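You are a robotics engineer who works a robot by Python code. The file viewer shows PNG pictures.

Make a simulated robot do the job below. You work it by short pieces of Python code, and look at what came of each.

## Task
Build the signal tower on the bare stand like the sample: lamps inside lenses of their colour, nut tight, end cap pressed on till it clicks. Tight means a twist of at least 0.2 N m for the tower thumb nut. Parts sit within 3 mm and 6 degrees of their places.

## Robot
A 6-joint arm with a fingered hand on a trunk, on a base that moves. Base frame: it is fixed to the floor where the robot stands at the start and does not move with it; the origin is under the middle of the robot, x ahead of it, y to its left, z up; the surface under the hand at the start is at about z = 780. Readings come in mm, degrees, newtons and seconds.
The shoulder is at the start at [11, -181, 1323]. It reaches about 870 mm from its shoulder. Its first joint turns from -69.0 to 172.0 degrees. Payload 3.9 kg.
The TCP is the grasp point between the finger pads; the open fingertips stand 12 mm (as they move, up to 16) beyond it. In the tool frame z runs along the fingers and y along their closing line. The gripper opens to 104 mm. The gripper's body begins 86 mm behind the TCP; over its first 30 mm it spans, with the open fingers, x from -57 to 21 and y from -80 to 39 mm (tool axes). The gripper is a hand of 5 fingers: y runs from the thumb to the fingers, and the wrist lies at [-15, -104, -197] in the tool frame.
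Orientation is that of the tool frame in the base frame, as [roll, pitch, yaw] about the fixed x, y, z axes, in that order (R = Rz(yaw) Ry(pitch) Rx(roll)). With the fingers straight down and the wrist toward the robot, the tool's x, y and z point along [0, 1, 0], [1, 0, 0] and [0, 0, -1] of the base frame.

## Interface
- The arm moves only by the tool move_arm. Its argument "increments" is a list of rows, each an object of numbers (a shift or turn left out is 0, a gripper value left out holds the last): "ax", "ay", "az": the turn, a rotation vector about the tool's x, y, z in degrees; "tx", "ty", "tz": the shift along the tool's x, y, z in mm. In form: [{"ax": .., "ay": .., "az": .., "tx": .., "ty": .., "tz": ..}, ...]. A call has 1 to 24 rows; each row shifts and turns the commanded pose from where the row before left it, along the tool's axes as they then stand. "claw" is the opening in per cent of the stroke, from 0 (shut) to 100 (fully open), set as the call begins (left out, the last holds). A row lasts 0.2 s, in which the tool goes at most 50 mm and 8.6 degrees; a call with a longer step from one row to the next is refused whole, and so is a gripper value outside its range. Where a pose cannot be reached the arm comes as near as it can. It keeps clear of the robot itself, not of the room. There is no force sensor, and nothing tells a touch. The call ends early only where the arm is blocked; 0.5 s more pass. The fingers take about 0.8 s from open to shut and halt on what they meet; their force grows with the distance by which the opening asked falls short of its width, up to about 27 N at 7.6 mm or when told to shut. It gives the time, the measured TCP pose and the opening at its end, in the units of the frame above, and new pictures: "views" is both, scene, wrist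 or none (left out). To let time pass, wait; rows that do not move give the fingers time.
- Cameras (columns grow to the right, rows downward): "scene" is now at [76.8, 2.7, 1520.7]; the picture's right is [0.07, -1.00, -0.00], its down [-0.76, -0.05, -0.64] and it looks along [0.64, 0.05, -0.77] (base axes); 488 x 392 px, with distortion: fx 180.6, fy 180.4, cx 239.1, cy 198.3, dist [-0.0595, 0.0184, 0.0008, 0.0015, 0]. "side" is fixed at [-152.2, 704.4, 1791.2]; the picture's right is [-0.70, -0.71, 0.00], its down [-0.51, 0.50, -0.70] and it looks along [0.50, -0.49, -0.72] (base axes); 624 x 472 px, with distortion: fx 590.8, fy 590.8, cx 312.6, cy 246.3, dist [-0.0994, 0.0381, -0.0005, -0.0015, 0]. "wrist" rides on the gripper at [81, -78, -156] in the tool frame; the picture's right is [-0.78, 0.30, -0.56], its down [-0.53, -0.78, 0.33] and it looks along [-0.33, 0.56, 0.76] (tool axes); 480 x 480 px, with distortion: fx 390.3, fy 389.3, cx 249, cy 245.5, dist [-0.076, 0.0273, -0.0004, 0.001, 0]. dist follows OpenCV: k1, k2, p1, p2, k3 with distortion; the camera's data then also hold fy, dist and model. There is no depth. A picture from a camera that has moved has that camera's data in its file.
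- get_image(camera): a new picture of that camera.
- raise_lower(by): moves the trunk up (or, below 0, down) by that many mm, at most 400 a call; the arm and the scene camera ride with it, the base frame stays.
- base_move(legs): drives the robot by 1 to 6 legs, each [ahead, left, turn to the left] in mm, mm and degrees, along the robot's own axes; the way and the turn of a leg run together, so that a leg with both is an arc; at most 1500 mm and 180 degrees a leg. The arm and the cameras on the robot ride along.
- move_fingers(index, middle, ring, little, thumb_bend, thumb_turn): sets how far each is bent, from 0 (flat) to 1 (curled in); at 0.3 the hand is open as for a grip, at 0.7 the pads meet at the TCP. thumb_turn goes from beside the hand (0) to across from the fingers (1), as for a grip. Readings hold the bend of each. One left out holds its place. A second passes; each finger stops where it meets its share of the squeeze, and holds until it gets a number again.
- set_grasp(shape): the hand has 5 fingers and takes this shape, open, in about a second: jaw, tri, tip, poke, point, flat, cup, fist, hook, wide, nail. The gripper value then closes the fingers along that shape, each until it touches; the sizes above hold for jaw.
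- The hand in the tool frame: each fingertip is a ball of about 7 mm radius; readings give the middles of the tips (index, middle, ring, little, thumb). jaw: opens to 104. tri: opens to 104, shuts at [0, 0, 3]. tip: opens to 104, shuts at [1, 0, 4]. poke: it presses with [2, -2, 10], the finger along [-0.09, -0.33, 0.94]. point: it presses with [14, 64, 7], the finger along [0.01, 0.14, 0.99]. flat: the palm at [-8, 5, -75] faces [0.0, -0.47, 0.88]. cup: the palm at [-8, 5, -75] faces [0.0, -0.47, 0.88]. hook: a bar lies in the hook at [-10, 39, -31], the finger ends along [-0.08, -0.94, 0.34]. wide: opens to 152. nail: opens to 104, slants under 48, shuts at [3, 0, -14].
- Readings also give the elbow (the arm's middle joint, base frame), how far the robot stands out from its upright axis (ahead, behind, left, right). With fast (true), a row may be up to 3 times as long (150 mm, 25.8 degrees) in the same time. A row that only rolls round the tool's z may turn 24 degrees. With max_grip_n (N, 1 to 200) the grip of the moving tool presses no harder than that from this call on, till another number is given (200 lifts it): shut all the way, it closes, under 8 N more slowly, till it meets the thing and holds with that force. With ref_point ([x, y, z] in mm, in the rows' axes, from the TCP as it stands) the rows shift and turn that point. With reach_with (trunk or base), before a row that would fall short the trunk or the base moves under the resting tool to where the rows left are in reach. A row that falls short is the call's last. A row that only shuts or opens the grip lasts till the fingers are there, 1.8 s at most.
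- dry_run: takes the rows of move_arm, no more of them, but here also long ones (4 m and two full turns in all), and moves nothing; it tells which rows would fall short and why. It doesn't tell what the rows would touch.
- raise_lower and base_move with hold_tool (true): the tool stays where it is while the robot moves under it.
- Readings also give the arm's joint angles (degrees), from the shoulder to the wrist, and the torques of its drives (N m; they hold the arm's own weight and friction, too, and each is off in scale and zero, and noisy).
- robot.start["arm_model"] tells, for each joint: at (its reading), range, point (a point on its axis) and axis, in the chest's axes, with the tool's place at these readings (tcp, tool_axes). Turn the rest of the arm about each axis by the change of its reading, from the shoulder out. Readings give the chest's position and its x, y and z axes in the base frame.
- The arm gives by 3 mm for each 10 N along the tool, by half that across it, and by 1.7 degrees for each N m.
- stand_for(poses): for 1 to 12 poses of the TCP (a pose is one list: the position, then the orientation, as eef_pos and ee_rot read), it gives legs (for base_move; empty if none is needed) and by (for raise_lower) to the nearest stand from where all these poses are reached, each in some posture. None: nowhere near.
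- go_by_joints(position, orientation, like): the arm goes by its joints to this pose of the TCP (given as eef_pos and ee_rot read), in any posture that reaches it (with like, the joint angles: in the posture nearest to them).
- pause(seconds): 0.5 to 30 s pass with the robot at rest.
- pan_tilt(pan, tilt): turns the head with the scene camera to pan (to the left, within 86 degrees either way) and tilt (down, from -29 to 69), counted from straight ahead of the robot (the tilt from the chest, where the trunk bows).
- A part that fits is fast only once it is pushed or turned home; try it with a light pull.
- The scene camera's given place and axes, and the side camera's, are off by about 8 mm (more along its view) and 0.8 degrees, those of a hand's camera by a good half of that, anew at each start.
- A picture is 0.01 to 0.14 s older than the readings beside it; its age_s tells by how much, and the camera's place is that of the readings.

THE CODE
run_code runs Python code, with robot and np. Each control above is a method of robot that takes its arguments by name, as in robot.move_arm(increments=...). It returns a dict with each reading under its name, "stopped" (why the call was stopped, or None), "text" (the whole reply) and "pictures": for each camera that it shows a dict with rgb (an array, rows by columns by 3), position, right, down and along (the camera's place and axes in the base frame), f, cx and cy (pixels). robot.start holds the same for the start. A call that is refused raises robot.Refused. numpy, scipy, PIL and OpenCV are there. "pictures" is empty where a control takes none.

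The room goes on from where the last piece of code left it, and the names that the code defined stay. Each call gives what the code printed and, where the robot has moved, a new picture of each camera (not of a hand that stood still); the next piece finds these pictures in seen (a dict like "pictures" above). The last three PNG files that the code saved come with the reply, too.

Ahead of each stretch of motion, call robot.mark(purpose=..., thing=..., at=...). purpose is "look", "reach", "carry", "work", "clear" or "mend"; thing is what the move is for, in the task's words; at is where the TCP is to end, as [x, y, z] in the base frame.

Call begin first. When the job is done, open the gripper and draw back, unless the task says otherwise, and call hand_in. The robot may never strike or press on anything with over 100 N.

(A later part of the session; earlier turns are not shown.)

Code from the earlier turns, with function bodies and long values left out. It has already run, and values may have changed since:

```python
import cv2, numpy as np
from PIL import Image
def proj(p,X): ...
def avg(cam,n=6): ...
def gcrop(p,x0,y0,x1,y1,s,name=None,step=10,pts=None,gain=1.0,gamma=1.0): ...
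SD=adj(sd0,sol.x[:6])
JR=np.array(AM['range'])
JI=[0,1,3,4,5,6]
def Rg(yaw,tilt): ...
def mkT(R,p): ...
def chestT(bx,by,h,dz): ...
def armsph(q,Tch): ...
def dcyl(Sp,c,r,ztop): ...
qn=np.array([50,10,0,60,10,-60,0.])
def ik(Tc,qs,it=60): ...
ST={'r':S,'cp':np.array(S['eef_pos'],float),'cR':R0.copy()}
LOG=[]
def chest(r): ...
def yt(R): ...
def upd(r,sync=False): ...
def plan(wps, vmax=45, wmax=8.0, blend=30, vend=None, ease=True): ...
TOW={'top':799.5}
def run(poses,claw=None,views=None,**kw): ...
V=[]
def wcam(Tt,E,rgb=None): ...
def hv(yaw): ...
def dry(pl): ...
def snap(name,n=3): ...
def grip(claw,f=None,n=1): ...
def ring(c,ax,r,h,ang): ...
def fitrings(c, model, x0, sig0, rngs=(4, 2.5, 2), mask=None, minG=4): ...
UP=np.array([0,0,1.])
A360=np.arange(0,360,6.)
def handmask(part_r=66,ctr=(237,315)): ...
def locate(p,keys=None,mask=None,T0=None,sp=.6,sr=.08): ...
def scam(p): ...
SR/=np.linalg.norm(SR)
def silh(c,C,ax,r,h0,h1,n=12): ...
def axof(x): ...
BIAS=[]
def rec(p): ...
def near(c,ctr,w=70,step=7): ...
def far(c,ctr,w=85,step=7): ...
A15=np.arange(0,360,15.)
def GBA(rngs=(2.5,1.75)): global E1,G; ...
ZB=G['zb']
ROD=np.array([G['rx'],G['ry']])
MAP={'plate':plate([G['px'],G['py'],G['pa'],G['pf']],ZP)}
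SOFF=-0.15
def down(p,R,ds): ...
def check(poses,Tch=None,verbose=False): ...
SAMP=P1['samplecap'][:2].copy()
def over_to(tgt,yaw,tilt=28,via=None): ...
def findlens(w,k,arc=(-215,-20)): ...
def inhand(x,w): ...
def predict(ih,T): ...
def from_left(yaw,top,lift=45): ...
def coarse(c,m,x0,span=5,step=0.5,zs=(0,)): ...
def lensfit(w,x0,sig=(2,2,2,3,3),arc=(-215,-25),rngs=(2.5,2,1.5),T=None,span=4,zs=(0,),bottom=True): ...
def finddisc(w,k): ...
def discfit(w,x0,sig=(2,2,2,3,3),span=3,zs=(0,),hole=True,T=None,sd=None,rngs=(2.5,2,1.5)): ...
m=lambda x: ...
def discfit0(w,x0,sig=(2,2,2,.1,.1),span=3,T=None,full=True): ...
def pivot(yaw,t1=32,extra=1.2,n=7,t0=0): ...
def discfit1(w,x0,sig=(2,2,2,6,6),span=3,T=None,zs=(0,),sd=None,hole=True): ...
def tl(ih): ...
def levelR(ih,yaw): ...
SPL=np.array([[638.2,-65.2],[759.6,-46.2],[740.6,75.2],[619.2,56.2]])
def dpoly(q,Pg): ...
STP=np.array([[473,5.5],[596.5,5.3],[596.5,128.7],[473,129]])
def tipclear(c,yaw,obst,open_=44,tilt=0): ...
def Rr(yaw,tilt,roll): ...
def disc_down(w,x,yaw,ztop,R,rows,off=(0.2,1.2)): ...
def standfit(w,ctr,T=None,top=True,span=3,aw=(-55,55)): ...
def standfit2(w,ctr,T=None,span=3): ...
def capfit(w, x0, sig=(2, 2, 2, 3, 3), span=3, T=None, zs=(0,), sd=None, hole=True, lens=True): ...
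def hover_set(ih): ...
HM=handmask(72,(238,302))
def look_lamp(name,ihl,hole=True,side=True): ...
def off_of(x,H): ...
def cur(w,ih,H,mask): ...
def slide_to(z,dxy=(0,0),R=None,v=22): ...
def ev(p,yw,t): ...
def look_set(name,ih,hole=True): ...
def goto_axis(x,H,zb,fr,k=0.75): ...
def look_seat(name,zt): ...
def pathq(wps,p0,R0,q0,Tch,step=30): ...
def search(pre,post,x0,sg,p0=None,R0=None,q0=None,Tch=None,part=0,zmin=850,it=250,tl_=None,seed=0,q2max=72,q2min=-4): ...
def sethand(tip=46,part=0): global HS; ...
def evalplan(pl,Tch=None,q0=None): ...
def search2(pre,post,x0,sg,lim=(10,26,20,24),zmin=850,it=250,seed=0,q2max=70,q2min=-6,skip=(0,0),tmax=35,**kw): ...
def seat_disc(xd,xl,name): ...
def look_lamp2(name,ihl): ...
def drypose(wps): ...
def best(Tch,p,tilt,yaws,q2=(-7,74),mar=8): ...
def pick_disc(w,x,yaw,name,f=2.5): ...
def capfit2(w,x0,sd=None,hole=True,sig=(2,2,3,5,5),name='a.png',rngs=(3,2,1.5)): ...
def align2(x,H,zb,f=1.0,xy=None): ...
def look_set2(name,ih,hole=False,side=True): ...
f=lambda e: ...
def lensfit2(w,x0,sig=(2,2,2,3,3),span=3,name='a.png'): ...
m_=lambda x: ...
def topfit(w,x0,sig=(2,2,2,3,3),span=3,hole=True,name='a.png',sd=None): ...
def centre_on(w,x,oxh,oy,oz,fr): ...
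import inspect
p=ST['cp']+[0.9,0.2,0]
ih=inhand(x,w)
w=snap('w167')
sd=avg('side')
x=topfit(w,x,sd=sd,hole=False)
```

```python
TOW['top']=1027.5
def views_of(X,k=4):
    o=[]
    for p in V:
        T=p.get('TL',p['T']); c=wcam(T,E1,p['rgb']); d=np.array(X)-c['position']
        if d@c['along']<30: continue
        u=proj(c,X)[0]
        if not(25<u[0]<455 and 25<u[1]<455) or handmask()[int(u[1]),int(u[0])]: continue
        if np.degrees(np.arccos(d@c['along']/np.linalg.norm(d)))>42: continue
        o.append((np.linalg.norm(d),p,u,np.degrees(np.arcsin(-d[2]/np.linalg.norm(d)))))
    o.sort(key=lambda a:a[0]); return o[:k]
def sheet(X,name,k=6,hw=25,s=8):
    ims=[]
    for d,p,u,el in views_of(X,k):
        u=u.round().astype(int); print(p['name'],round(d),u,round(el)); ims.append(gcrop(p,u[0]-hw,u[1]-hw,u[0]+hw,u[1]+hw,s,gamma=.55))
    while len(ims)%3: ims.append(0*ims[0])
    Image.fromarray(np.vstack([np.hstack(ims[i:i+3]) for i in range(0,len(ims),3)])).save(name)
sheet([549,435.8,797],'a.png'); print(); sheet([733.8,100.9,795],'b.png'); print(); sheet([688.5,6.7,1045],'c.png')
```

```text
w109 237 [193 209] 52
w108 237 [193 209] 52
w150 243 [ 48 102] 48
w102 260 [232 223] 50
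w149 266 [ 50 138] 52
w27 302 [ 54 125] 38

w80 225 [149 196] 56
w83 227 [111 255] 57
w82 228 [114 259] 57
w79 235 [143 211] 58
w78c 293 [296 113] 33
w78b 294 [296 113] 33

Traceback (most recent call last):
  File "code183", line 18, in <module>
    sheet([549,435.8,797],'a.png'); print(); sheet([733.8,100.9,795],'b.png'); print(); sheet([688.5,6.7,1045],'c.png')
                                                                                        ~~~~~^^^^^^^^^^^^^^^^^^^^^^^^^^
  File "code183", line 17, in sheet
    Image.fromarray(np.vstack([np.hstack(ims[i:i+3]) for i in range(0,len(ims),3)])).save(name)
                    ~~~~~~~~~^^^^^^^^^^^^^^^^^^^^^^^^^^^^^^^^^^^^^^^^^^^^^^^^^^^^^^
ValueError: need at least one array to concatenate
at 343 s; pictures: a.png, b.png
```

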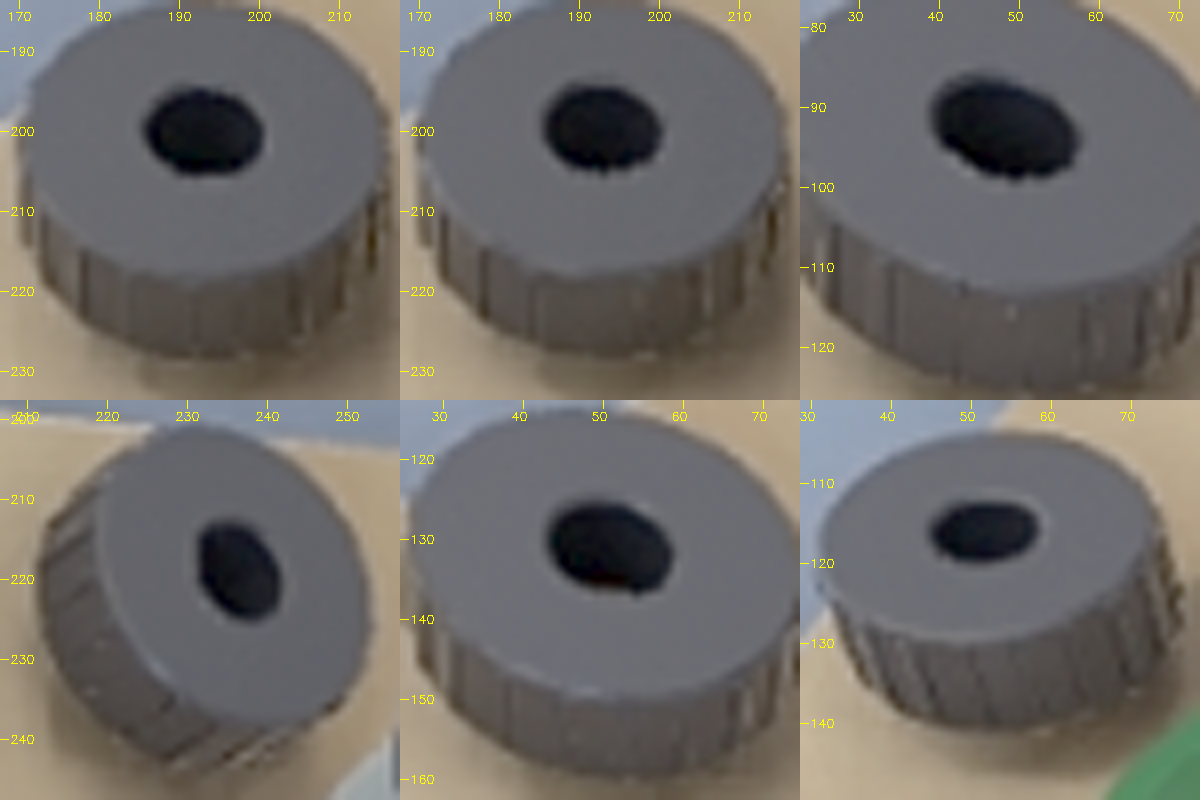

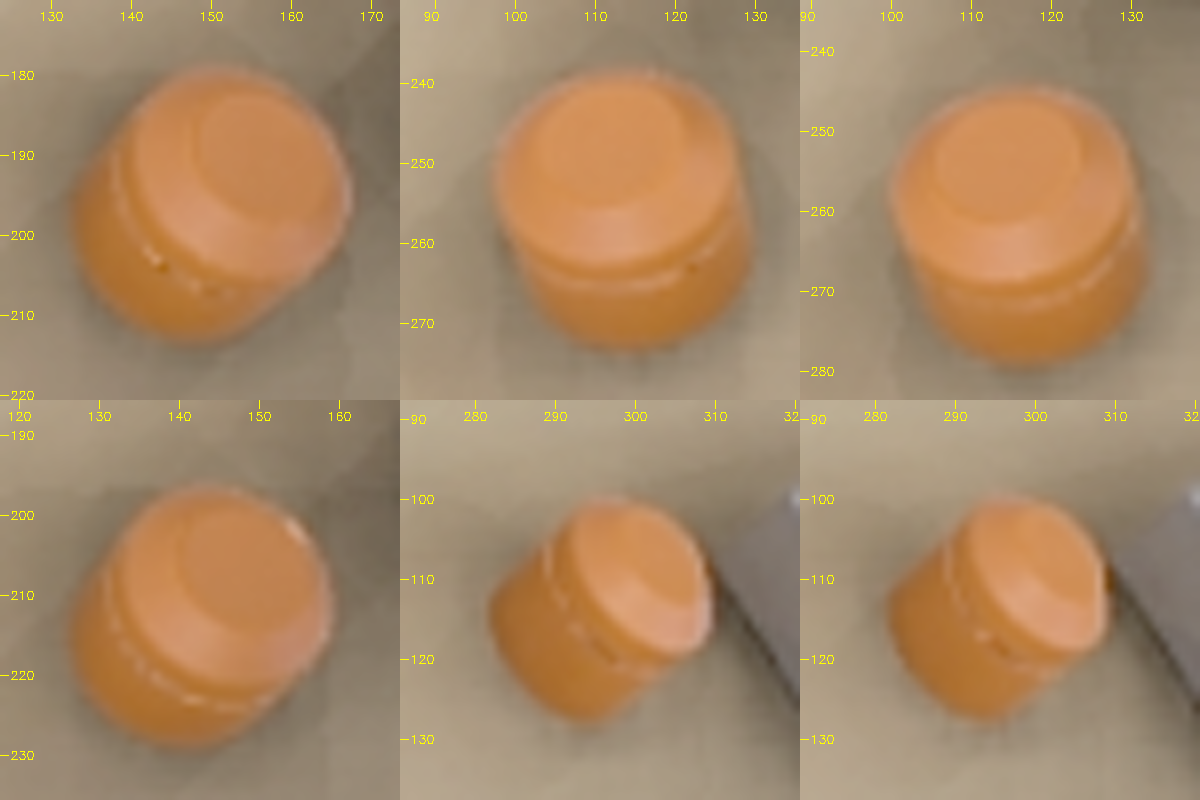

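```python
byname={p['name']:p for p in V}
def camw(n):
    p=byname[n]; return wcam(p.get('TL',p['T']),E1,p['rgb'])
for n in ['w109','w108','w150','w102','w149','w27']:
    c=camw(n); ctr=np.array([549,435.8,804.]); An=near(c,ctr,70,6)
    def m(x): return [ring(np.r_[x[:2],804],UP,x[2],0,A15),ring(np.r_[x[:2],804],UP,x[3],0,A15),ring(np.r_[x[:2],804],UP,x[2],-x[4],An)]
    x,i=fitrings(c,m,[549,435.8,13,4.2,10],[2,2,1,1,2],rngs=(3,2,1.5)); print(n,'TL' in byname[n],x.round(2),i['n'],round(i['med'],2))
ims=[]
for n in ['w80','w83','w82','w79','w78c','w78b']:
    c=camw(n); ctr=np.array([733.8,100.9,803.]); An=near(c,ctr,70,10)
    def m(x):
        C=np.r_[x[:2],ZB]; return [ring(C,UP,x[2],0,An),ring(C,UP,x[2],x[3],near(c,ctr,100,10)),ring(C,UP,x[4],x[5],A15)]+silh(c,C,UP,x[2],2,9,5)
    x0=np.array([733.8,100.9,8,12,5,15]); 
    x,i=fitrings(c,m,x0,[2,2,1,2,1,2],rngs=(3,2,1.5)); print(n,'TL' in byname[n],x.round(2),i['n'],round(i['med'],2))
    u=proj(c,[733.8,100.9,795])[0].round().astype(int); ims.append(gcrop(byname[n],u[0]-25,u[1]-25,u[0]+25,u[1]+25,8,gamma=.7,pts=i['fit']))
Image.fromarray(np.vstack([np.hstack(ims[:3]),np.hstack(ims[3:])])).save('a.png')
print(SPL,STP)
```

```text
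w109 False [549.72 436.7   13.14   4.33  10.5 ] 65 0.16
w108 False [549.63 436.66  13.21   4.3   10.41] 66 0.18
w150 False [548.95 435.67  13.2    4.37  10.21] 66 0.22
w102 False [547.55 435.65  13.36   4.3    9.82] 68 0.12
w149 False [548.78 435.53  13.28   4.29  10.18] 68 0.13
w27 False [549.31 435.79  13.42   4.21   9.82] 67 0.18
w80 False [733.36  99.77   7.94  11.58   5.45  14.98] 60 0.16
w83 False [732.52 100.24   7.89  11.61   5.38  14.75] 60 0.14
w82 False [732.25 101.31   7.87  11.58   5.44  15.07] 59 0.13
w79 False [733.16 100.87   7.85  11.54   5.43  15.18] 63 0.11
w78c False [733.46 101.06   7.7   11.65   5.03  14.65] 66 0.1
w78b False [733.55 100.93   7.72  11.66   5.09  14.65] 66 0.08
[[638.2 -65.2]
 [759.6 -46.2]
 [740.6  75.2]
 [619.2  56.2]] [[473.    5.5]
 [596.5   5.3]
 [596.5 128.7]
 [473.  129. ]]
at 343 s; pictures: a.png
```

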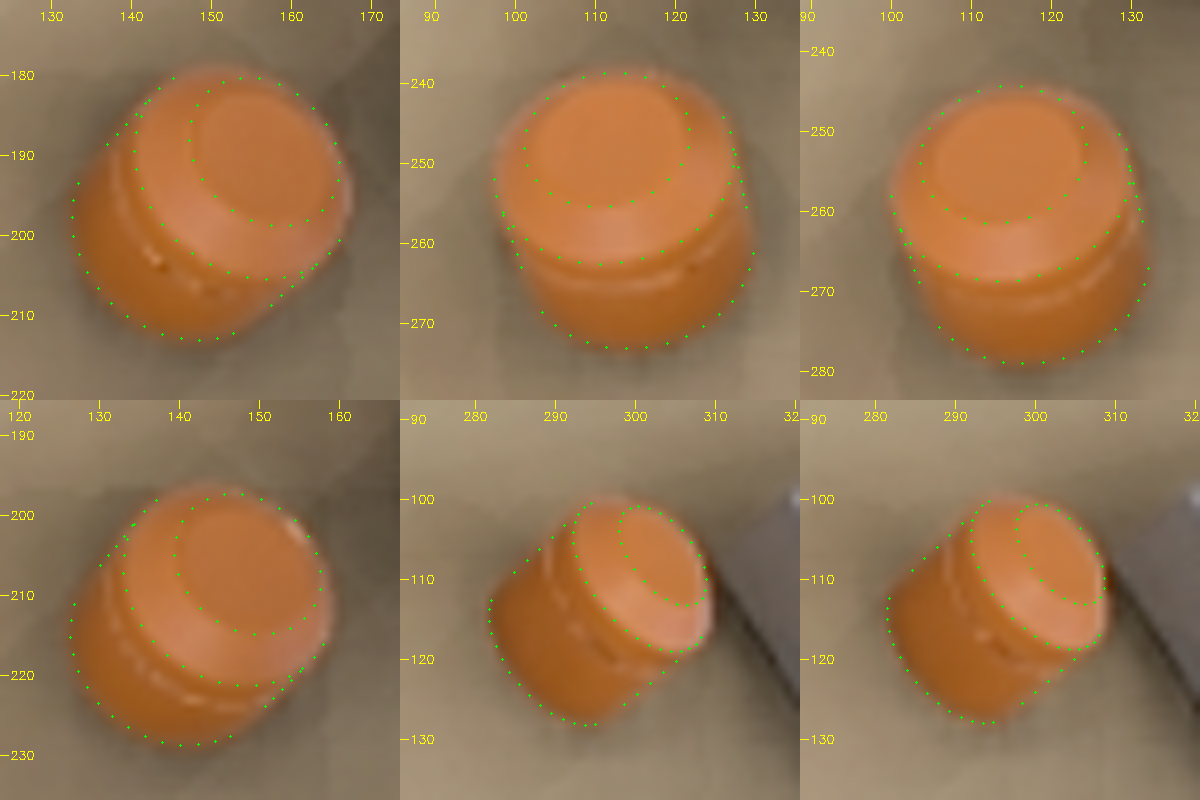

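```python
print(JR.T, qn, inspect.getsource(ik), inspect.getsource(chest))
Tch=chest(ST['r'])
def yawrange(Tch,p,tilt=0,y0=30,q2=(-7,74),mar=8,verbose=False):
    # continuous range of yaw around y0
    Ti=np.linalg.inv(Tch); out={}
    q0,e=ik(Ti@mkT(Rg(y0,tilt),p),qn,30)
    if e>1: return None
    res=[]
    for s in(-1,1):
        q=q0.copy(); last=None
        for yw in np.arange(y0,y0+s*200,s*7.5):
            q2_,e=ik(Ti@mkT(Rg(yw,tilt),p),q,10)
            A,H=armsph(q2_,Tch); AH=np.vstack([A,H])
            m=min((q2_-JR[:,0])[[0,1,4,5,6]].min(),(JR[:,1]-q2_)[JI].min(),q2_[3]-20)
            ok=e<.5 and m>=mar and q2[0]<q2_[1]<q2[1] and dcyl(AH,SAMP,29,1062)>12 and np.abs(q2_-q).max()<20 and q2_[5]<-18
            if verbose: print(yw,q2_.round(),round(e,1),round(m),round(dcyl(AH,SAMP,29,1062)),ok)
            if not ok: break
            q=q2_; last=yw
        res.append(last)
    return res
sethand(20,0)
for dz in (-110,-60,-30,0,30):
    print(dz,[yawrange(chestT(-43.9,401.7,14.8,dz),np.r_[ROD,z]) for z in (1042,1070)])
yawrange(chestT(-43.9,401.7,14.8,0),np.r_[ROD,1045],verbose=True)
```

```text
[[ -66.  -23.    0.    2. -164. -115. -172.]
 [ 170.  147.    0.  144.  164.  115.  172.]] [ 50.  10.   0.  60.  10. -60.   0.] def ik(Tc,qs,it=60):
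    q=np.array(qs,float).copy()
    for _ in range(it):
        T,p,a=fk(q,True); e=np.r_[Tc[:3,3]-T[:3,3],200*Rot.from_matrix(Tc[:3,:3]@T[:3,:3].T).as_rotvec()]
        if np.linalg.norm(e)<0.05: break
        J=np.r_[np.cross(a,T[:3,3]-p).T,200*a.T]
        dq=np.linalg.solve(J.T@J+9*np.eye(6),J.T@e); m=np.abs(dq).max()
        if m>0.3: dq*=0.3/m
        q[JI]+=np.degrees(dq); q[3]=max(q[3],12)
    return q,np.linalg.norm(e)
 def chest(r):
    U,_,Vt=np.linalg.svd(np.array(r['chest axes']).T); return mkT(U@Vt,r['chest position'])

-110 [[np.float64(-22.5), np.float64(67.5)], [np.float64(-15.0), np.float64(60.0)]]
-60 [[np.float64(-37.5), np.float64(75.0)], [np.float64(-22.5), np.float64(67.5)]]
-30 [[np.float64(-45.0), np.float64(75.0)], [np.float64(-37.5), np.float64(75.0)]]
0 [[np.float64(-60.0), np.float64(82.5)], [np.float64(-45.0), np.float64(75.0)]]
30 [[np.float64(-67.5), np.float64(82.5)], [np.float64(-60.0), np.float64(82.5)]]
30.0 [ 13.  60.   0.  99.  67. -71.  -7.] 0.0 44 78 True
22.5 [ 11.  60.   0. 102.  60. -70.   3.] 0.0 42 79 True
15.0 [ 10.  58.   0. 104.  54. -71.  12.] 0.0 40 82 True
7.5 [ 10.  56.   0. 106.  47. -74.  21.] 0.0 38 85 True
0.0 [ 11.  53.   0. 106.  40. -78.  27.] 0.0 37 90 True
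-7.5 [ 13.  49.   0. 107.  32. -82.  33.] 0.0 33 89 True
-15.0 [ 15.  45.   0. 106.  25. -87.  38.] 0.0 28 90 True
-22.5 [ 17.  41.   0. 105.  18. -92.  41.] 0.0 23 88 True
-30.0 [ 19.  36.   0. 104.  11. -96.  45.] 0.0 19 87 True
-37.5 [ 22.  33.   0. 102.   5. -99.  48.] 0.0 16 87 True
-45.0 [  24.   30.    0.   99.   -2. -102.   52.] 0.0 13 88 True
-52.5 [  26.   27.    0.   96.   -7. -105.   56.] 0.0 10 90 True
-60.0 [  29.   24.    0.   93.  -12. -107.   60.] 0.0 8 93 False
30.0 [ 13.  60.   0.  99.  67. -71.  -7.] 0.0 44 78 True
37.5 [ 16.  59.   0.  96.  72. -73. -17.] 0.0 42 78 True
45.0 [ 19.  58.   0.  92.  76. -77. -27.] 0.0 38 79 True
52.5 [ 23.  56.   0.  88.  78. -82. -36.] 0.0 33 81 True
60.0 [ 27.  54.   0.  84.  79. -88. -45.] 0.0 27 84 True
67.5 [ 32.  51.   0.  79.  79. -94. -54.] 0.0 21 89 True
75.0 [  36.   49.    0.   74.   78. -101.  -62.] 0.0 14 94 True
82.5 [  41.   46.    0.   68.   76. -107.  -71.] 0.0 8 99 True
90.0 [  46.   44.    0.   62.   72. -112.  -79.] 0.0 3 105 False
at 343 s; pictures: none, as the robot has not moved
```

```python
import time
t0=time.time()
for bx,by,h in [(-43.9,401.7,14.8),(-30,330,14.8),(-15,250,8),(0,150,8),(0,150,20),(-43.9,401.7,0),(-30,300,0),(-100,300,8),(-120,200,20)]:
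    for dz in (0,32):
        print((bx,by,h,dz),'edge',round(333.4-0.989*bx-0.147*by),[np.array(yawrange(chestT(bx,by,h,dz),np.r_[ROD,z]),float).tolist() for z in (1042,1070)])
    if time.time()-t0>40: break
Y=list(range(-90,150,15))
print('nut',best(Tch,[549,435.8,803],0,Y))
for dz in (-110,-160,-200,-250):
    print('cap',dz,[(t,best(chestT(-43.9,401.7,14.8,dz),[733.5,100.9,801],t,Y)) for t in (0,15,28)])
```

```text
(-43.9, 401.7, 14.8, 0) edge 318 [[-60.0, 82.5], [-45.0, 75.0]]
(-43.9, 401.7, 14.8, 32) edge 318 [[-67.5, 82.5], [-60.0, 82.5]]
(-30, 330, 14.8, 0) edge 315 [[-45.0, 82.5], [-30.0, 82.5]]
(-30, 330, 14.8, 32) edge 315 [[-60.0, 90.0], [-45.0, 82.5]]
(-15, 250, 8, 0) edge 311 [[-30.0, 67.5], [-30.0, 60.0]]
(-15, 250, 8, 32) edge 311 [[-30.0, 75.0], [-30.0, 67.5]]
(0, 150, 8, 0) edge 311 [[nan, nan], [nan, nan]]
(0, 150, 8, 32) edge 311 [[30.0, 67.5], [nan, nan]]
(0, 150, 20, 0) edge 311 [[-15.0, 82.5], [22.5, 75.0]]
(0, 150, 20, 32) edge 311 [[-15.0, 90.0], [-15.0, 82.5]]
(-43.9, 401.7, 0, 0) edge 318 [[-90.0, 67.5], [-82.5, 60.0]]
(-43.9, 401.7, 0, 32) edge 318 [[-105.0, 82.5], [-97.5, 75.0]]
(-30, 300, 0, 0) edge 319 [[-22.5, 60.0], [-22.5, 52.5]]
(-30, 300, 0, 32) edge 319 [[-22.5, 75.0], [-22.5, 67.5]]
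(-100, 300, 8, 0) edge 388 [[-97.5, 82.5], [-82.5, 75.0]]
(-100, 300, 8, 32) edge 388 [[-97.5, 82.5], [-97.5, 82.5]]
(-120, 200, 20, 0) edge 423 [[-67.5, 90.0], [-60.0, 82.5]]
(-120, 200, 20, 32) edge 423 [[-82.5, 105.0], [-75.0, 90.0]]
nut [60, 75, 90, 105, 120]
cap -110 [(0, []), (15, []), (28, [])]
cap -160 [(0, []), (15, []), (28, [])]
cap -200 [(0, []), (15, []), (28, [-75])]
cap -250 [(0, []), (15, []), (28, [-75])]
at 343 s; pictures: none, as the robot has not moved
```

```python
seenw=set()
for l in LOG:
    k=(l.get('shape'),round(l['grip_width']/2))
    if k not in seenw and 'fingertips' in l:
        seenw.add(k)
for k in sorted(seenw,key=str):
    l=[l for l in LOG if (l.get('shape'),round(l['grip_width']/2))==k][-1]
    if l['grip_width']<60: print(l['shape'],l['grip_width'],l['fingertips'][0],l['fingertips'][1],l['fingertips'][4],l['bend'])
print([(b[0],b[1].round().tolist(),b[2].round(1).tolist()) for b in BIAS if b[1][2]<860 and b[1][1]>280])
sethand(46,0)
p=ST['cp'].copy(); R=ST['cR']
wps=[(p+[0,0,20],R,25),(np.r_[p[:2],1078],Rg(37,4)),([545,160,1085],Rg(42,3)),([548,340,950],Rg(58,0)),([549,434,870],Rg(66,0)),([549,435.8,835],Rg(66,0),25)]
pl=plan(wps); o=check(pl); dry(pl); print(o.round()[:,2:4].T)
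```

```text
tip 0.1 [2.1, 4.4, 4.5] [-8.7, -4.3, -49.1] [0.0, -7.0, 2.5] [0.69, 0.94, 0.96, 0.97, 0.7, 1.0]
tip 26.3 [0.4, 14.7, 2.8] [-8.5, -4.3, -51.1] [-0.3, -21.2, 2.1] [0.64, 0.96, 0.98, 0.99, 0.58, 1.0]
tip 43.0 [-0.2, 19.3, 4.2] [-9.0, -2.1, -46.9] [-0.1, -40.2, 3.0] [0.6, 0.93, 0.95, 0.96, 0.46, 1.0]
tip 48.8 [0.3, 31.4, 3.9] [-7.9, -2.8, -58.4] [-0.1, -33.6, 3.1] [0.51, 1.0, 1.0, 1.0, 0.51, 1.0]
tip 49.5 [0.3, 31.4, 3.9] [-8.8, -3.3, -56.5] [-0.2, -34.4, 2.8] [0.51, 0.99, 1.0, 1.0, 0.5, 1.0]
tip 56.9 [-0.2, 33.7, 3.7] [-9.1, -3.8, -46.8] [-0.2, -36.9, 3.1] [0.49, 0.93, 0.95, 0.96, 0.47, 1.0]
tri 0.0 [9.2, 2.4, 3.9] [-8.3, 1.6, 2.4] [0.7, -5.4, 1.8] [0.71, 0.71, 0.96, 0.97, 0.71, 1.0]
tri 19.0 [9.4, 17.3, 3.6] [-8.1, 16.5, 3.9] [0.0, -17.2, 2.9] [0.62, 0.62, 1.0, 1.0, 0.62, 1.0]
tri 22.1 [7.6, 16.5, 4.0] [-9.6, 14.6, 3.2] [1.2, -20.0, 3.0] [0.63, 0.64, 0.97, 0.98, 0.6, 1.0]
tri 39.7 [9.2, 26.4, 4.0] [-9.0, 26.4, 4.2] [-0.1, -26.6, 3.2] [0.55, 0.55, 0.95, 0.96, 0.54, 1.0]
tri 41.4 [9.3, 28.1, 4.0] [-9.5, 28.2, 4.3] [0.1, -30.1, 3.2] [0.54, 0.54, 0.95, 0.96, 0.54, 1.0]
tri 43.8 [9.1, 27.3, 3.9] [-9.6, 29.9, 4.6] [-0.2, -29.5, 3.1] [0.54, 0.53, 0.95, 0.96, 0.52, 1.0]
tri 48.9 [8.7, 30.2, 4.2] [-7.5, 31.1, 2.8] [-0.4, -33.8, 2.7] [0.52, 0.51, 1.0, 1.0, 0.5, 1.0]
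tri 49.8 [8.0, 30.1, 4.4] [-8.8, 30.3, 3.7] [0.2, -33.8, 3.4] [0.52, 0.52, 1.0, 1.0, 0.5, 1.0]
tri 52.9 [9.7, 29.8, 3.9] [-7.2, 32.0, 3.0] [0.4, -37.3, 3.6] [0.52, 0.51, 0.95, 0.96, 0.48, 1.0]
tri 53.7 [8.9, 34.1, 3.5] [-9.3, 33.8, 3.5] [0.1, -34.6, 2.4] [0.49, 0.49, 0.95, 0.96, 0.49, 1.0]
tri 16.3 [9.5, 16.4, 3.5] [-8.8, 15.9, 3.9] [0.9, -18.0, 3.4] [0.62, 0.63, 1.0, 1.0, 0.63, 1.0]
tri 17.7 [9.4, 17.3, 3.6] [-8.1, 16.5, 3.9] [1.2, -17.6, 2.6] [0.62, 0.62, 1.0, 1.0, 0.63, 1.0]
[('w159', [640.0, 367.0, 828.0], [0.2, -0.6, -1.9])]
rows 14 ikerr 0.0 margin/rod/tower/sample/armz [  8.  21.   9.  75. 878.] q2 -5.0 70.0 dqmax 10.0 qend [ 37.  -5.   0.  83.  23. -91. -44.]
[[ 21.  32.  28.  51.  80. 105. 121. 117. 125. 141. 163. 187. 197. 197.]
 [  9.  28.  42.  51.  64.  88. 114. 126. 124. 131. 147. 166. 173. 173.]]
at 343 s; pictures: scene, wrist, side
```

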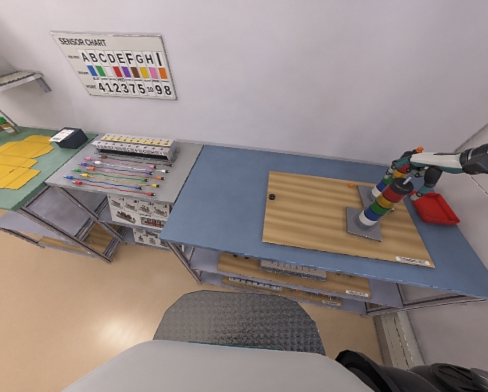

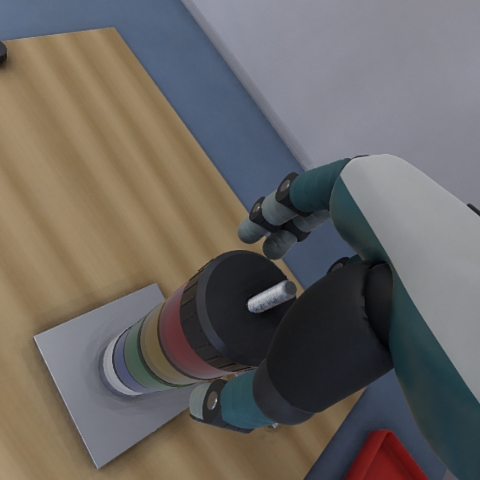

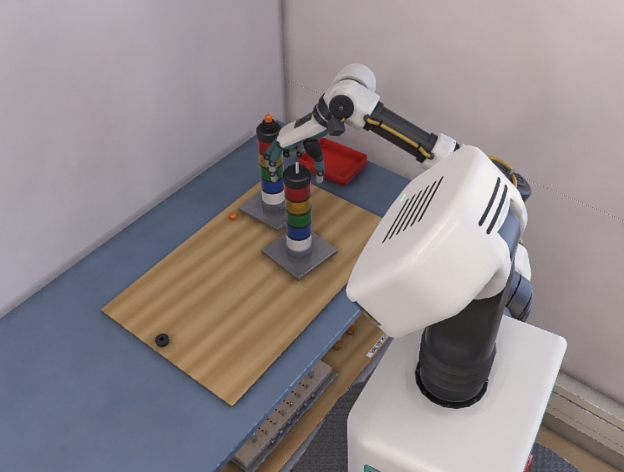

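```python
print([(y,ev([549,435.8,803],y,0)) for y in (60,66,72,80)])
yaw=72; R=Rg(yaw,0); xh,yh=hv(yaw)
wps=[(p+[0,0,20],ST['cR'],25),(np.r_[p[:2],1078],Rg(37,4)),([545,160,1085],Rg(42,3)),([548,340,950],Rg(62,0)),([549,435,870],R),([549.3,436.8,832],R,25)]
pl=plan(wps); o=check(pl); dry(pl)
robot.mark(purpose='reach',thing='tower thumb nut',at=[549,436,803])
r=run(pl)
def nutfit(w,x0,sig=(2,2,2,3,3),span=3,name='a.png',mask=None,sd=None,free=True):
    T=w.get('TL',w['T']); c=wcam(T,E1,w['rgb']); ctr=np.array(x0[:3],float); An=near(c,ctr,62,5)
    def m(x):
        ax=axof(x); C=x[:3]; return [ring(C,ax,13.2,0,A360),ring(C,ax,4.28,0,A360),ring(C,ax,13.2,-10.1,An)]
    x0=coarse(c,m,x0[:5],span) if span else np.array(x0[:5],float)
    x,i=fitrings(c,m,x0,sig,rngs=(3,2,1.5),mask=mask); ax=axof(x); xh,yh=hv(yt(T[:3,:3])[0]); d=x[:3]-T[:3,3]
    print('nut',x.round(2).tolist(),'xh,y,z',np.round([d@xh,d@yh,d[2]],2),i['n'],round(i['med'],2),'sd',i['sd'].round(2),'bottom-rod',(x[:3]-16*ax-np.r_[ROD,0]).round(2).tolist(),'tilt xh,y',np.degrees(ax@xh).round(2),np.degrees(ax@yh).round(2))
    u=proj(c,x[:3])[0].astype(int)
    im=gcrop(w,u[0]-50,u[1]-50,u[0]+50,u[1]+50,8,pts=i['fit'],gamma=.55)
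    if sd is not None:
        cs=scam(sd); C=x[:3]-.55*np.array(SD['down'])+SOFF*SR; u=proj(cs,C)[0].astype(int)
        pts=proj(cs,np.vstack([ring(C,ax,13.2,0,A15),ring(C,ax,13.2,-10.1,near(cs,C,90,15))]))
        im=np.hstack([im,gcrop(sd,u[0]-20,u[1]-14,u[0]+20,u[1]+26,20,gamma=.6,pts=pts)])
    Image.fromarray(im).save(name); return x
w=snap('w168'); x=nutfit(w,[549,435.8,804,0,0],sig=(3,3,.3,.3,.3),span=4)
```

```text
[(60, ([34.0, -5.0, 0.0, 81.0, 20.0, -84.0, -41.0], [18.0, 177.0, 280.0, 77.0])), (66, ([35.0, -4.0, 0.0, 79.0, 24.0, -86.0, -46.0], [19.0, 173.0, 272.0, 82.0])), (72, ([37.0, -3.0, 0.0, 77.0, 27.0, -88.0, -51.0], [20.0, 171.0, 266.0, 88.0])), (80, ([40.0, -2.0, 0.0, 73.0, 31.0, -91.0, -59.0], [21.0, 171.0, 259.0, 98.0]))]
rows 14 ikerr 0.0 margin/rod/tower/sample/armz [  7.  21.   9.  75. 884.] q2 -4.0 70.0 dqmax 10.0 qend [ 38.  -4.   0.  80.  27. -92. -49.]
t 346.7 stop None pos [548.4, 437.7, 830.8] ytr (72.2, 0.3, 0.1) err [-0.9  0.9 -1.2] w 77.5 q [38.0, -3.7, 0.0, 80.4, 26.9, -92.5, -49.2] ch [-57.8, 394.2, 1211.2]
nut [547.73, 436.15, 806.49, -0.49, -0.28] xh,y,z [  0.18  -2.07 -24.73] 136 0.16 sd [0.18 0.1  0.35 0.35 0.35] bottom-rod [13.21, 368.97, 790.5] tilt xh,y 0.38 -0.41
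at 347 s; pictures: scene, wrist, side, a.png
```

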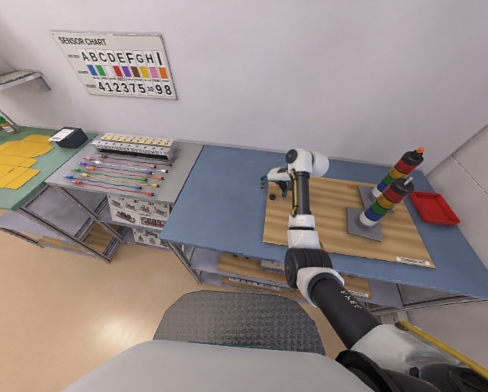

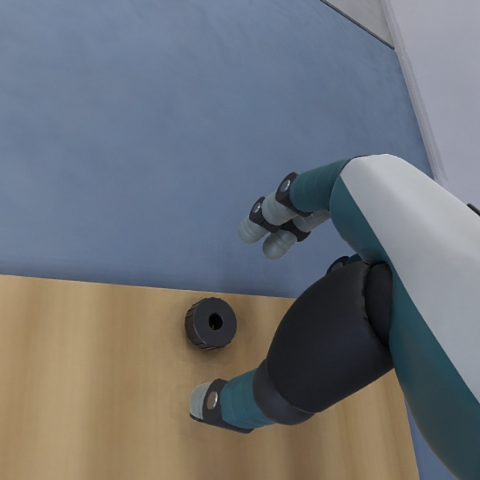

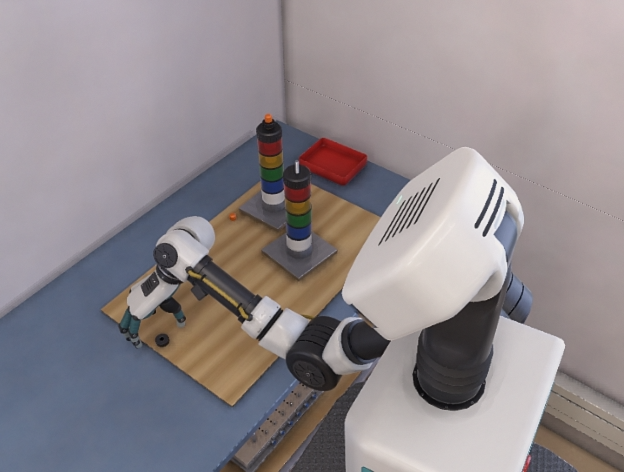

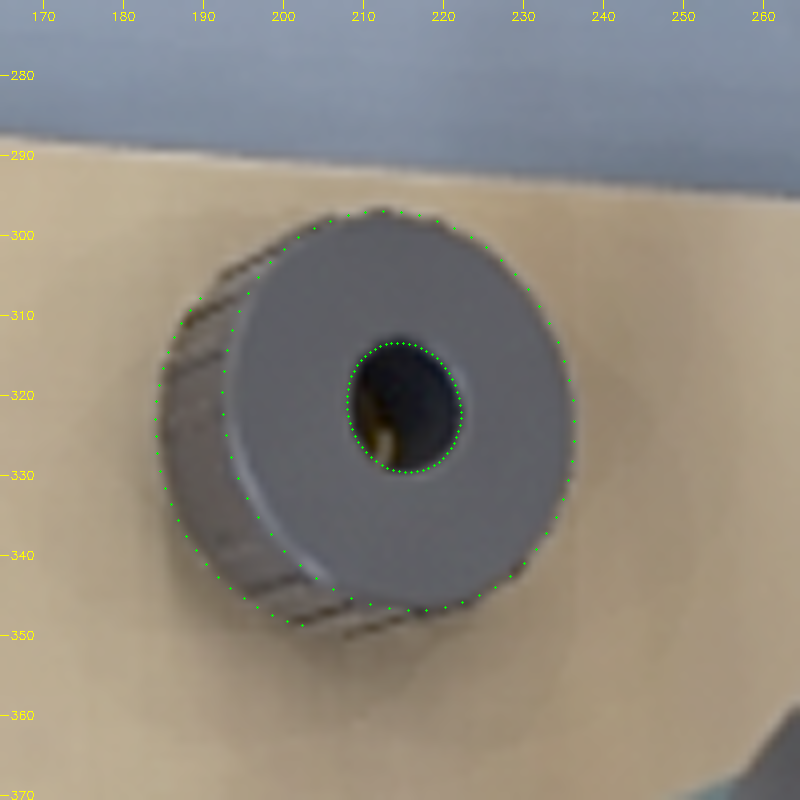

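```python
def nfree(w,ctr,z):
    T=w.get('TL',w['T']); c=wcam(T,E1,w['rgb']); ctr=np.r_[ctr[:2],z]; An=near(c,ctr,62,5); Af=far(c,ctr,95,5); Ah=far(c,ctr,80,8); Ahn=near(c,ctr,80,8)
    def m(x):
        C=np.r_[x[:2],z]; return [ring(C,UP,x[2],0,Af),ring(C,UP,x[5],0,An),ring(C,UP,x[3],0,A360),ring(C,UP,x[2],-x[4],An)]
    x,i=fitrings(c,m,[ctr[0],ctr[1],13.4,4.3,10,13.1],[2,2,1,1,2,1],rngs=(3,2,1.5)); print(z,x.round(2),i['n'],round(i['med'],2),i['sd'].round(2)); return x,i
for z in (803.3,804.35,805.3): xx,i=nfree(w,[548.6,436.1],z)
xx,i=nfree(w,[548.6,436.1],804.35)
gcrop(w,170,280,250,360,11,name='a.png',pts=i['fit'],gamma=.5);
print(w['T'][:3,3], MAP['nut'][0].mean(0),[np.linalg.norm(L[0]-L.mean(0)) for L in MAP['nut']],[(k,MAP[k][0][[0,-1]].round()) for k in ('be1','be2')])
```

```text
803.3 [549.45 437.06  13.56   4.35   9.66  13.55] 143 0.13 [0.04 0.03 0.04 0.03 0.19 0.05]
804.35 [548.87 436.76  13.48   4.32   9.6   13.47] 144 0.13 [0.04 0.03 0.04 0.03 0.18 0.05]
805.3 [548.35 436.49  13.41   4.31   9.56  13.4 ] 146 0.12 [0.04 0.03 0.04 0.03 0.18 0.05]
804.35 [548.87 436.76  13.48   4.32   9.6   13.47] 144 0.13 [0.04 0.03 0.04 0.03 0.18 0.05]
[548.53374215 438.06695375 831.22600404] [549.0063984  435.80519805 803.96794038] [np.float64(4.05684856332573)] [('be1', array([[711., 481., 788.],
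       [548., 456., 788.]])), ('be2', array([[717., 476., 788.],
       [746., 286., 788.]]))]
at 347 s; pictures: a.png
```

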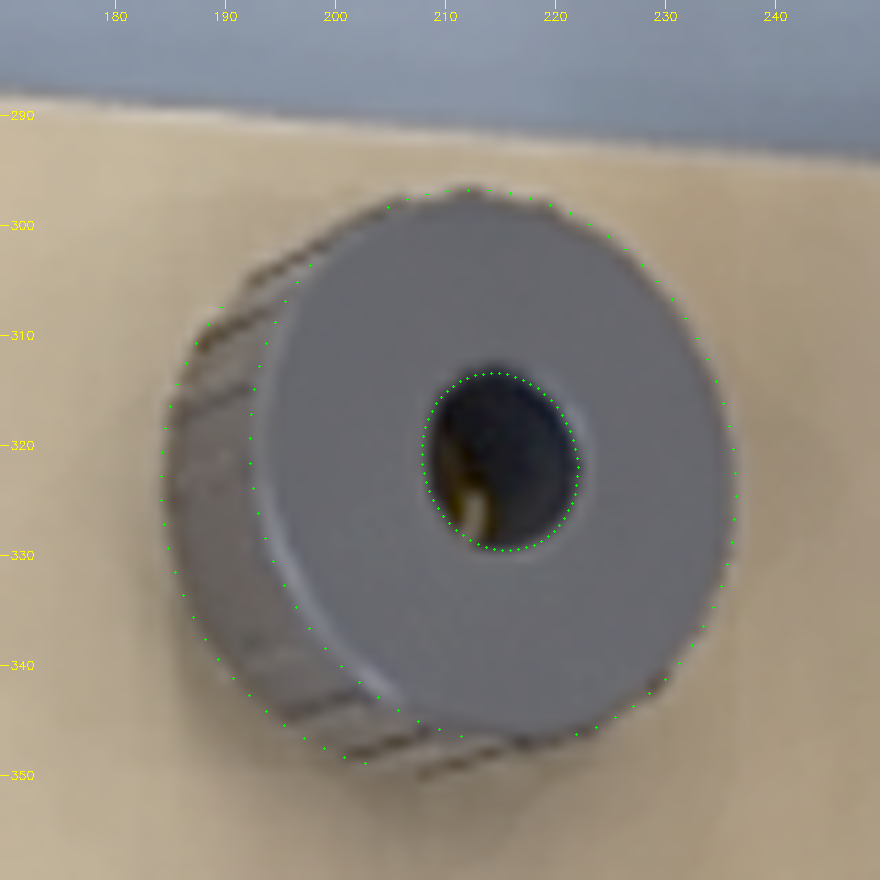

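```python
ND=[13.45,4.32,9.6]
src=inspect.getsource(nutfit).replace('13.2','ND[0]').replace('4.28','ND[1]').replace('-10.1','-ND[2]'); exec(src); NUTSRC=src
x=np.r_[xx[:2],804.35,0,0]
tgt=np.r_[x[:2],803.6]-0.3*xh+0.9*yh
p=ST['cp']+(tgt-w['T'][:3,3]); print(p)
pl=down(p,R,[-23,-14,-6,-1.5,0]); r=run(pl,claw=42)
w=snap('w169'); x=nutfit(w,x,sig=(3,3,.6,.3,.3),span=2); print(r['fingertips'])
```

```text
[550.20167601 436.25563918 804.37399596]
t 348.4 stop None pos [548.1, 436.3, 804.8] ytr (72.2, 0.1, 0.1) err [-2.1  0.   0.4] w 44.1 q [36.7, -3.4, 0.0, 77.5, 27.1, -88.8, -51.2] ch [-58.0, 394.2, 1211.2]
nut [548.85, 436.08, 803.8, 0.25, 0.06] xh,y,z [-0.86  0.29 -0.65] 133 0.15 sd [0.18 0.1  0.29 0.26 0.25] bottom-rod [14.12, 368.81, 787.8] tilt xh,y -0.22 0.13
[[9.3, 28.4, 3.7], [-8.3, 28.2, 4.8], [-24.5, -6.6, -54.8], [-36.1, -8.0, -61.7], [0.6, -29.6, 3.3]]
at 348 s; pictures: scene, wrist, side, a.png
```

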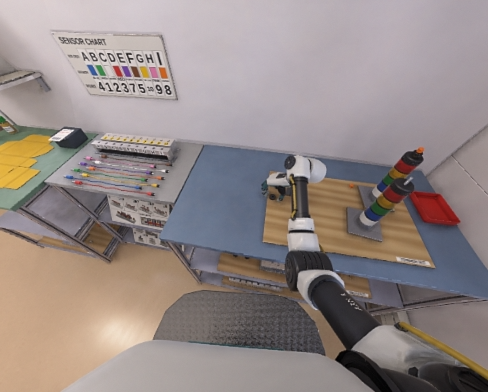

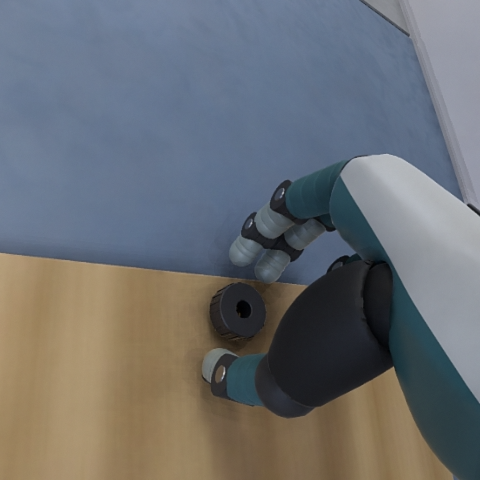

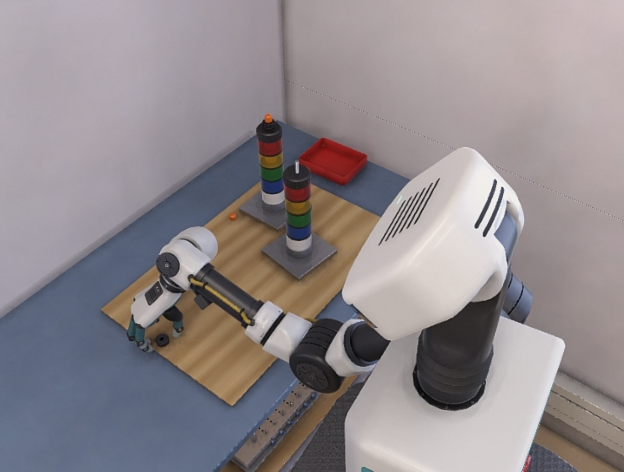

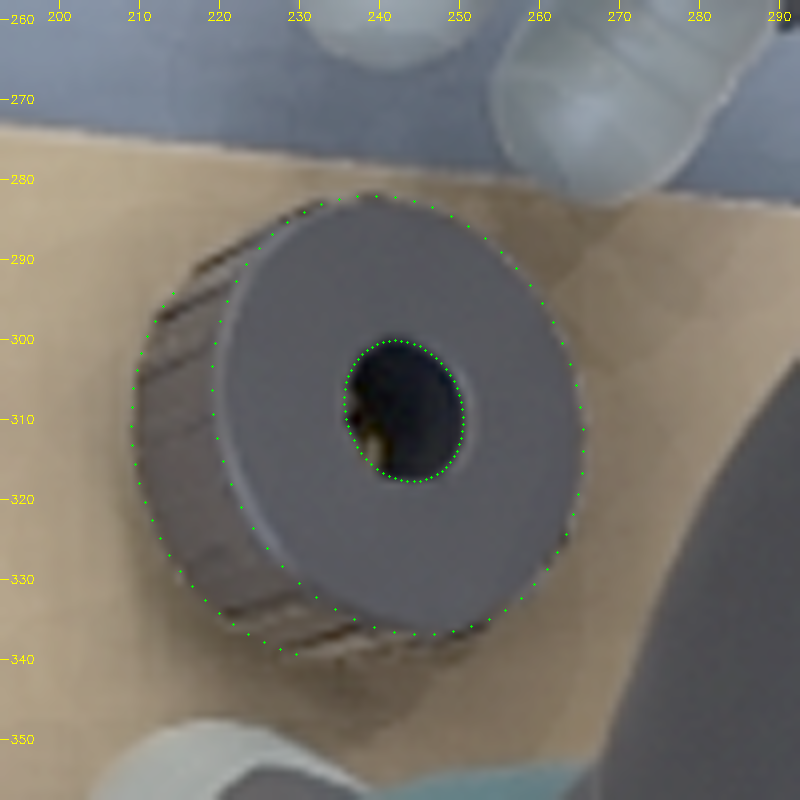

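```python
p=ST['cp']-1.0*xh+0.9*yh+[0,0,-1.2]
r=run([(p,R)]); r=grip(0,4.5,n=2)
w=snap('w170'); x=nutfit(w,x,sig=(3,3,.8,1.5,1.5),span=2)
```

```text
t 348.9 stop None pos [548.2, 437.4, 803.6] ytr (72.2, 0.1, 0.1) err [-3.2  0.6  0.4] w 44.0 q [36.8, -3.4, 0.0, 77.1, 27.2, -88.6, -51.3] ch [-57.9, 394.2, 1211.2]
t 351.4 stop None pos [549.3, 437.3, 804.2] ytr (72.2, 0.1, 0.2) err [-2.1  0.5  1. ] w 19.0 q [37.0, -3.3, 0.0, 76.8, 27.3, -88.4, -51.4] ch [-58.2, 394.2, 1211.2]
[0.64, 0.63, 1.0, 1.0, 0.62, 1.0] [[9.4, 15.2, 3.6], [-7.7, 17.0, 3.1], [-25.1, -5.2, -62.5], [-36.7, -6.8, -66.4], [0.4, -18.9, 2.7]]
nut [549.6, 436.7, 804.94, 0.37, 0.58] xh,y,z [-0.28  0.2   0.77] 127 0.14 sd [0.2  0.12 0.33 0.31 0.44] bottom-rod [14.84, 369.28, 788.94] tilt xh,y -0.17 0.67
at 351 s; pictures: scene, wrist, side, a.png
```

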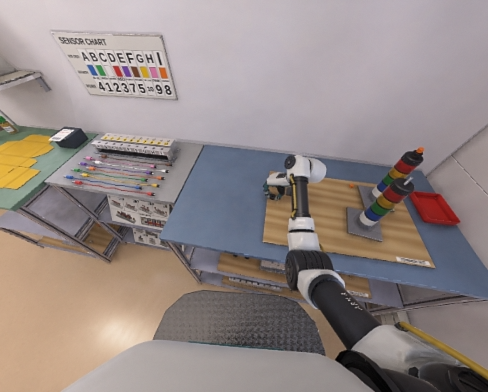

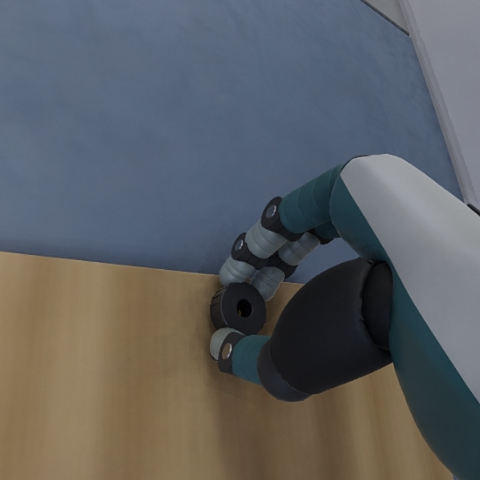

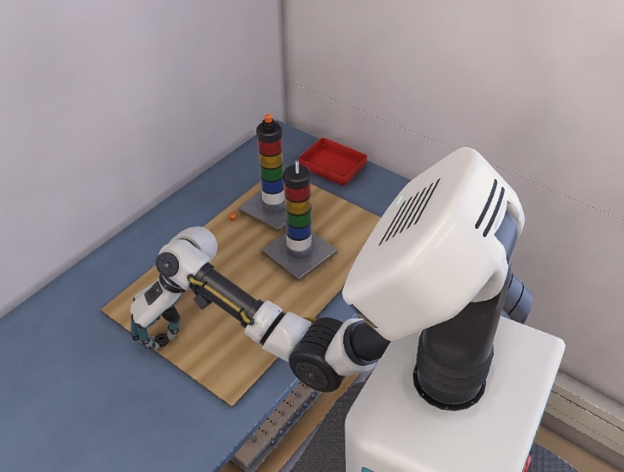

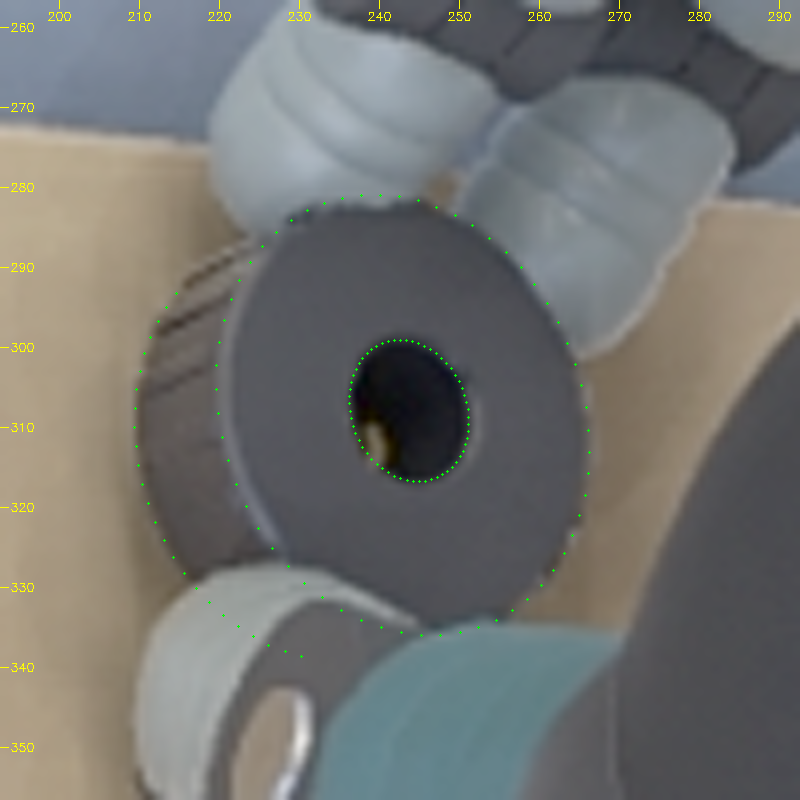

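```python
m=np.zeros((480,480),np.uint8)
cv2.fillPoly(m,[np.array([[205,330],[218,326],[232,324],[246,331],[275,330],[275,370],[205,370]],np.int32),np.array([[215,270],[252,270],[250,284],[232,286],[222,291],[215,288]],np.int32)],1); NM=m>0
x=nutfit(w,x,sig=(3,3,.8,1.5,1.5),span=0,mask=NM); ih=inhand(x,w)
NUTMAP=MAP.pop('nut')
robot.mark(purpose='carry',thing='tower thumb nut',at=[534.7,67.3,1068])
r=run(down(ST['cp'],R,[-3,-10,-18]))
cp0=ST['cp'].copy(); e0=np.array(r['eef_pos'])-cp0
r=robot.raise_lower(by=130); print(r['text']); ST['cp']=cp0+[0,0,130]; upd(r)
w=snap('w171'); x=nutfit(w,predict(ih,w['T']),sig=(2,2,1,2,2),span=2,mask=NM)
```

```text
nut [549.46, 436.62, 805.18, 0.52, 0.52] xh,y,z [-0.17  0.08  1.02] 105 0.12 sd [0.2  0.11 0.33 0.32 0.5 ] bottom-rod [14.65, 369.22, 789.19] tilt xh,y -0.34 0.66
t 352.5 stop None pos [549.3, 436.0, 823.1] ytr (72.2, 0.0, 0.2) err [-2.1 -0.8  1.9] w 18.1 q [37.5, -3.4, 0.0, 79.2, 27.2, -91.0, -50.0] ch [-58.0, 394.2, 1211.2]
time_s: 354.7
eef_pos: [550.5, 436.7, 950.6]
ee_rot: [179.9, -0.1, 162.2]
grip_width: 18.2
shape: tri
bend: [0.64, 0.63, 1.0, 1.0, 0.63, 1.0]
fingertips: [[8.9, 14.0, 3.7], [-8.9, 15.9, 2.9], [-25.2, -5.6, -63.4], [-36.4, -7.1, -68.7], [0.4, -18.9, 2.7]]
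joint angles: [37.2, -3.2, 0.0, 73.6, 27.4, -88.5, -51.2]
joint torques: [16.6, -0.5, -0.4, 7.49, -0.04, 0.31, 0.02]
elbow: [223.9, 303.4, 1100.2]
trunk travel left (down, up): [-445.0, 12.0]
robot x, y, heading: [-43.9, 401.6, 14.8]
stands out: [649.0, 288.0, 284.0, 284.0]
chest position: [-71.7, 389.9, 1342.8]
chest axes: [[0.9673, 0.2535, -0.0022], [-0.2535, 0.9673, 0.0018], [0.0026, -0.0012, 1.0]]
head pan, tilt: [4.2, 49.8]
t 354.7 stop None pos [550.5, 436.7, 950.6] ytr (72.2, 0.1, 0.1) err [-0.9 -0.1 -0.6] w 18.2 q [37.2, -3.2, 0.0, 73.6, 27.4, -88.5, -51.2] ch [-71.7, 389.9, 1342.8]
nut [550.98, 436.17, 950.34, -1.55, -0.03] xh,y,z [-1.08  0.18 -0.1 ] 101 0.13 sd [0.22 0.13 0.36 0.33 0.52] bottom-rod [16.75, 368.92, 934.35] tilt xh,y 1.47 -0.51
at 355 s; pictures: scene, wrist, side, a.png
```

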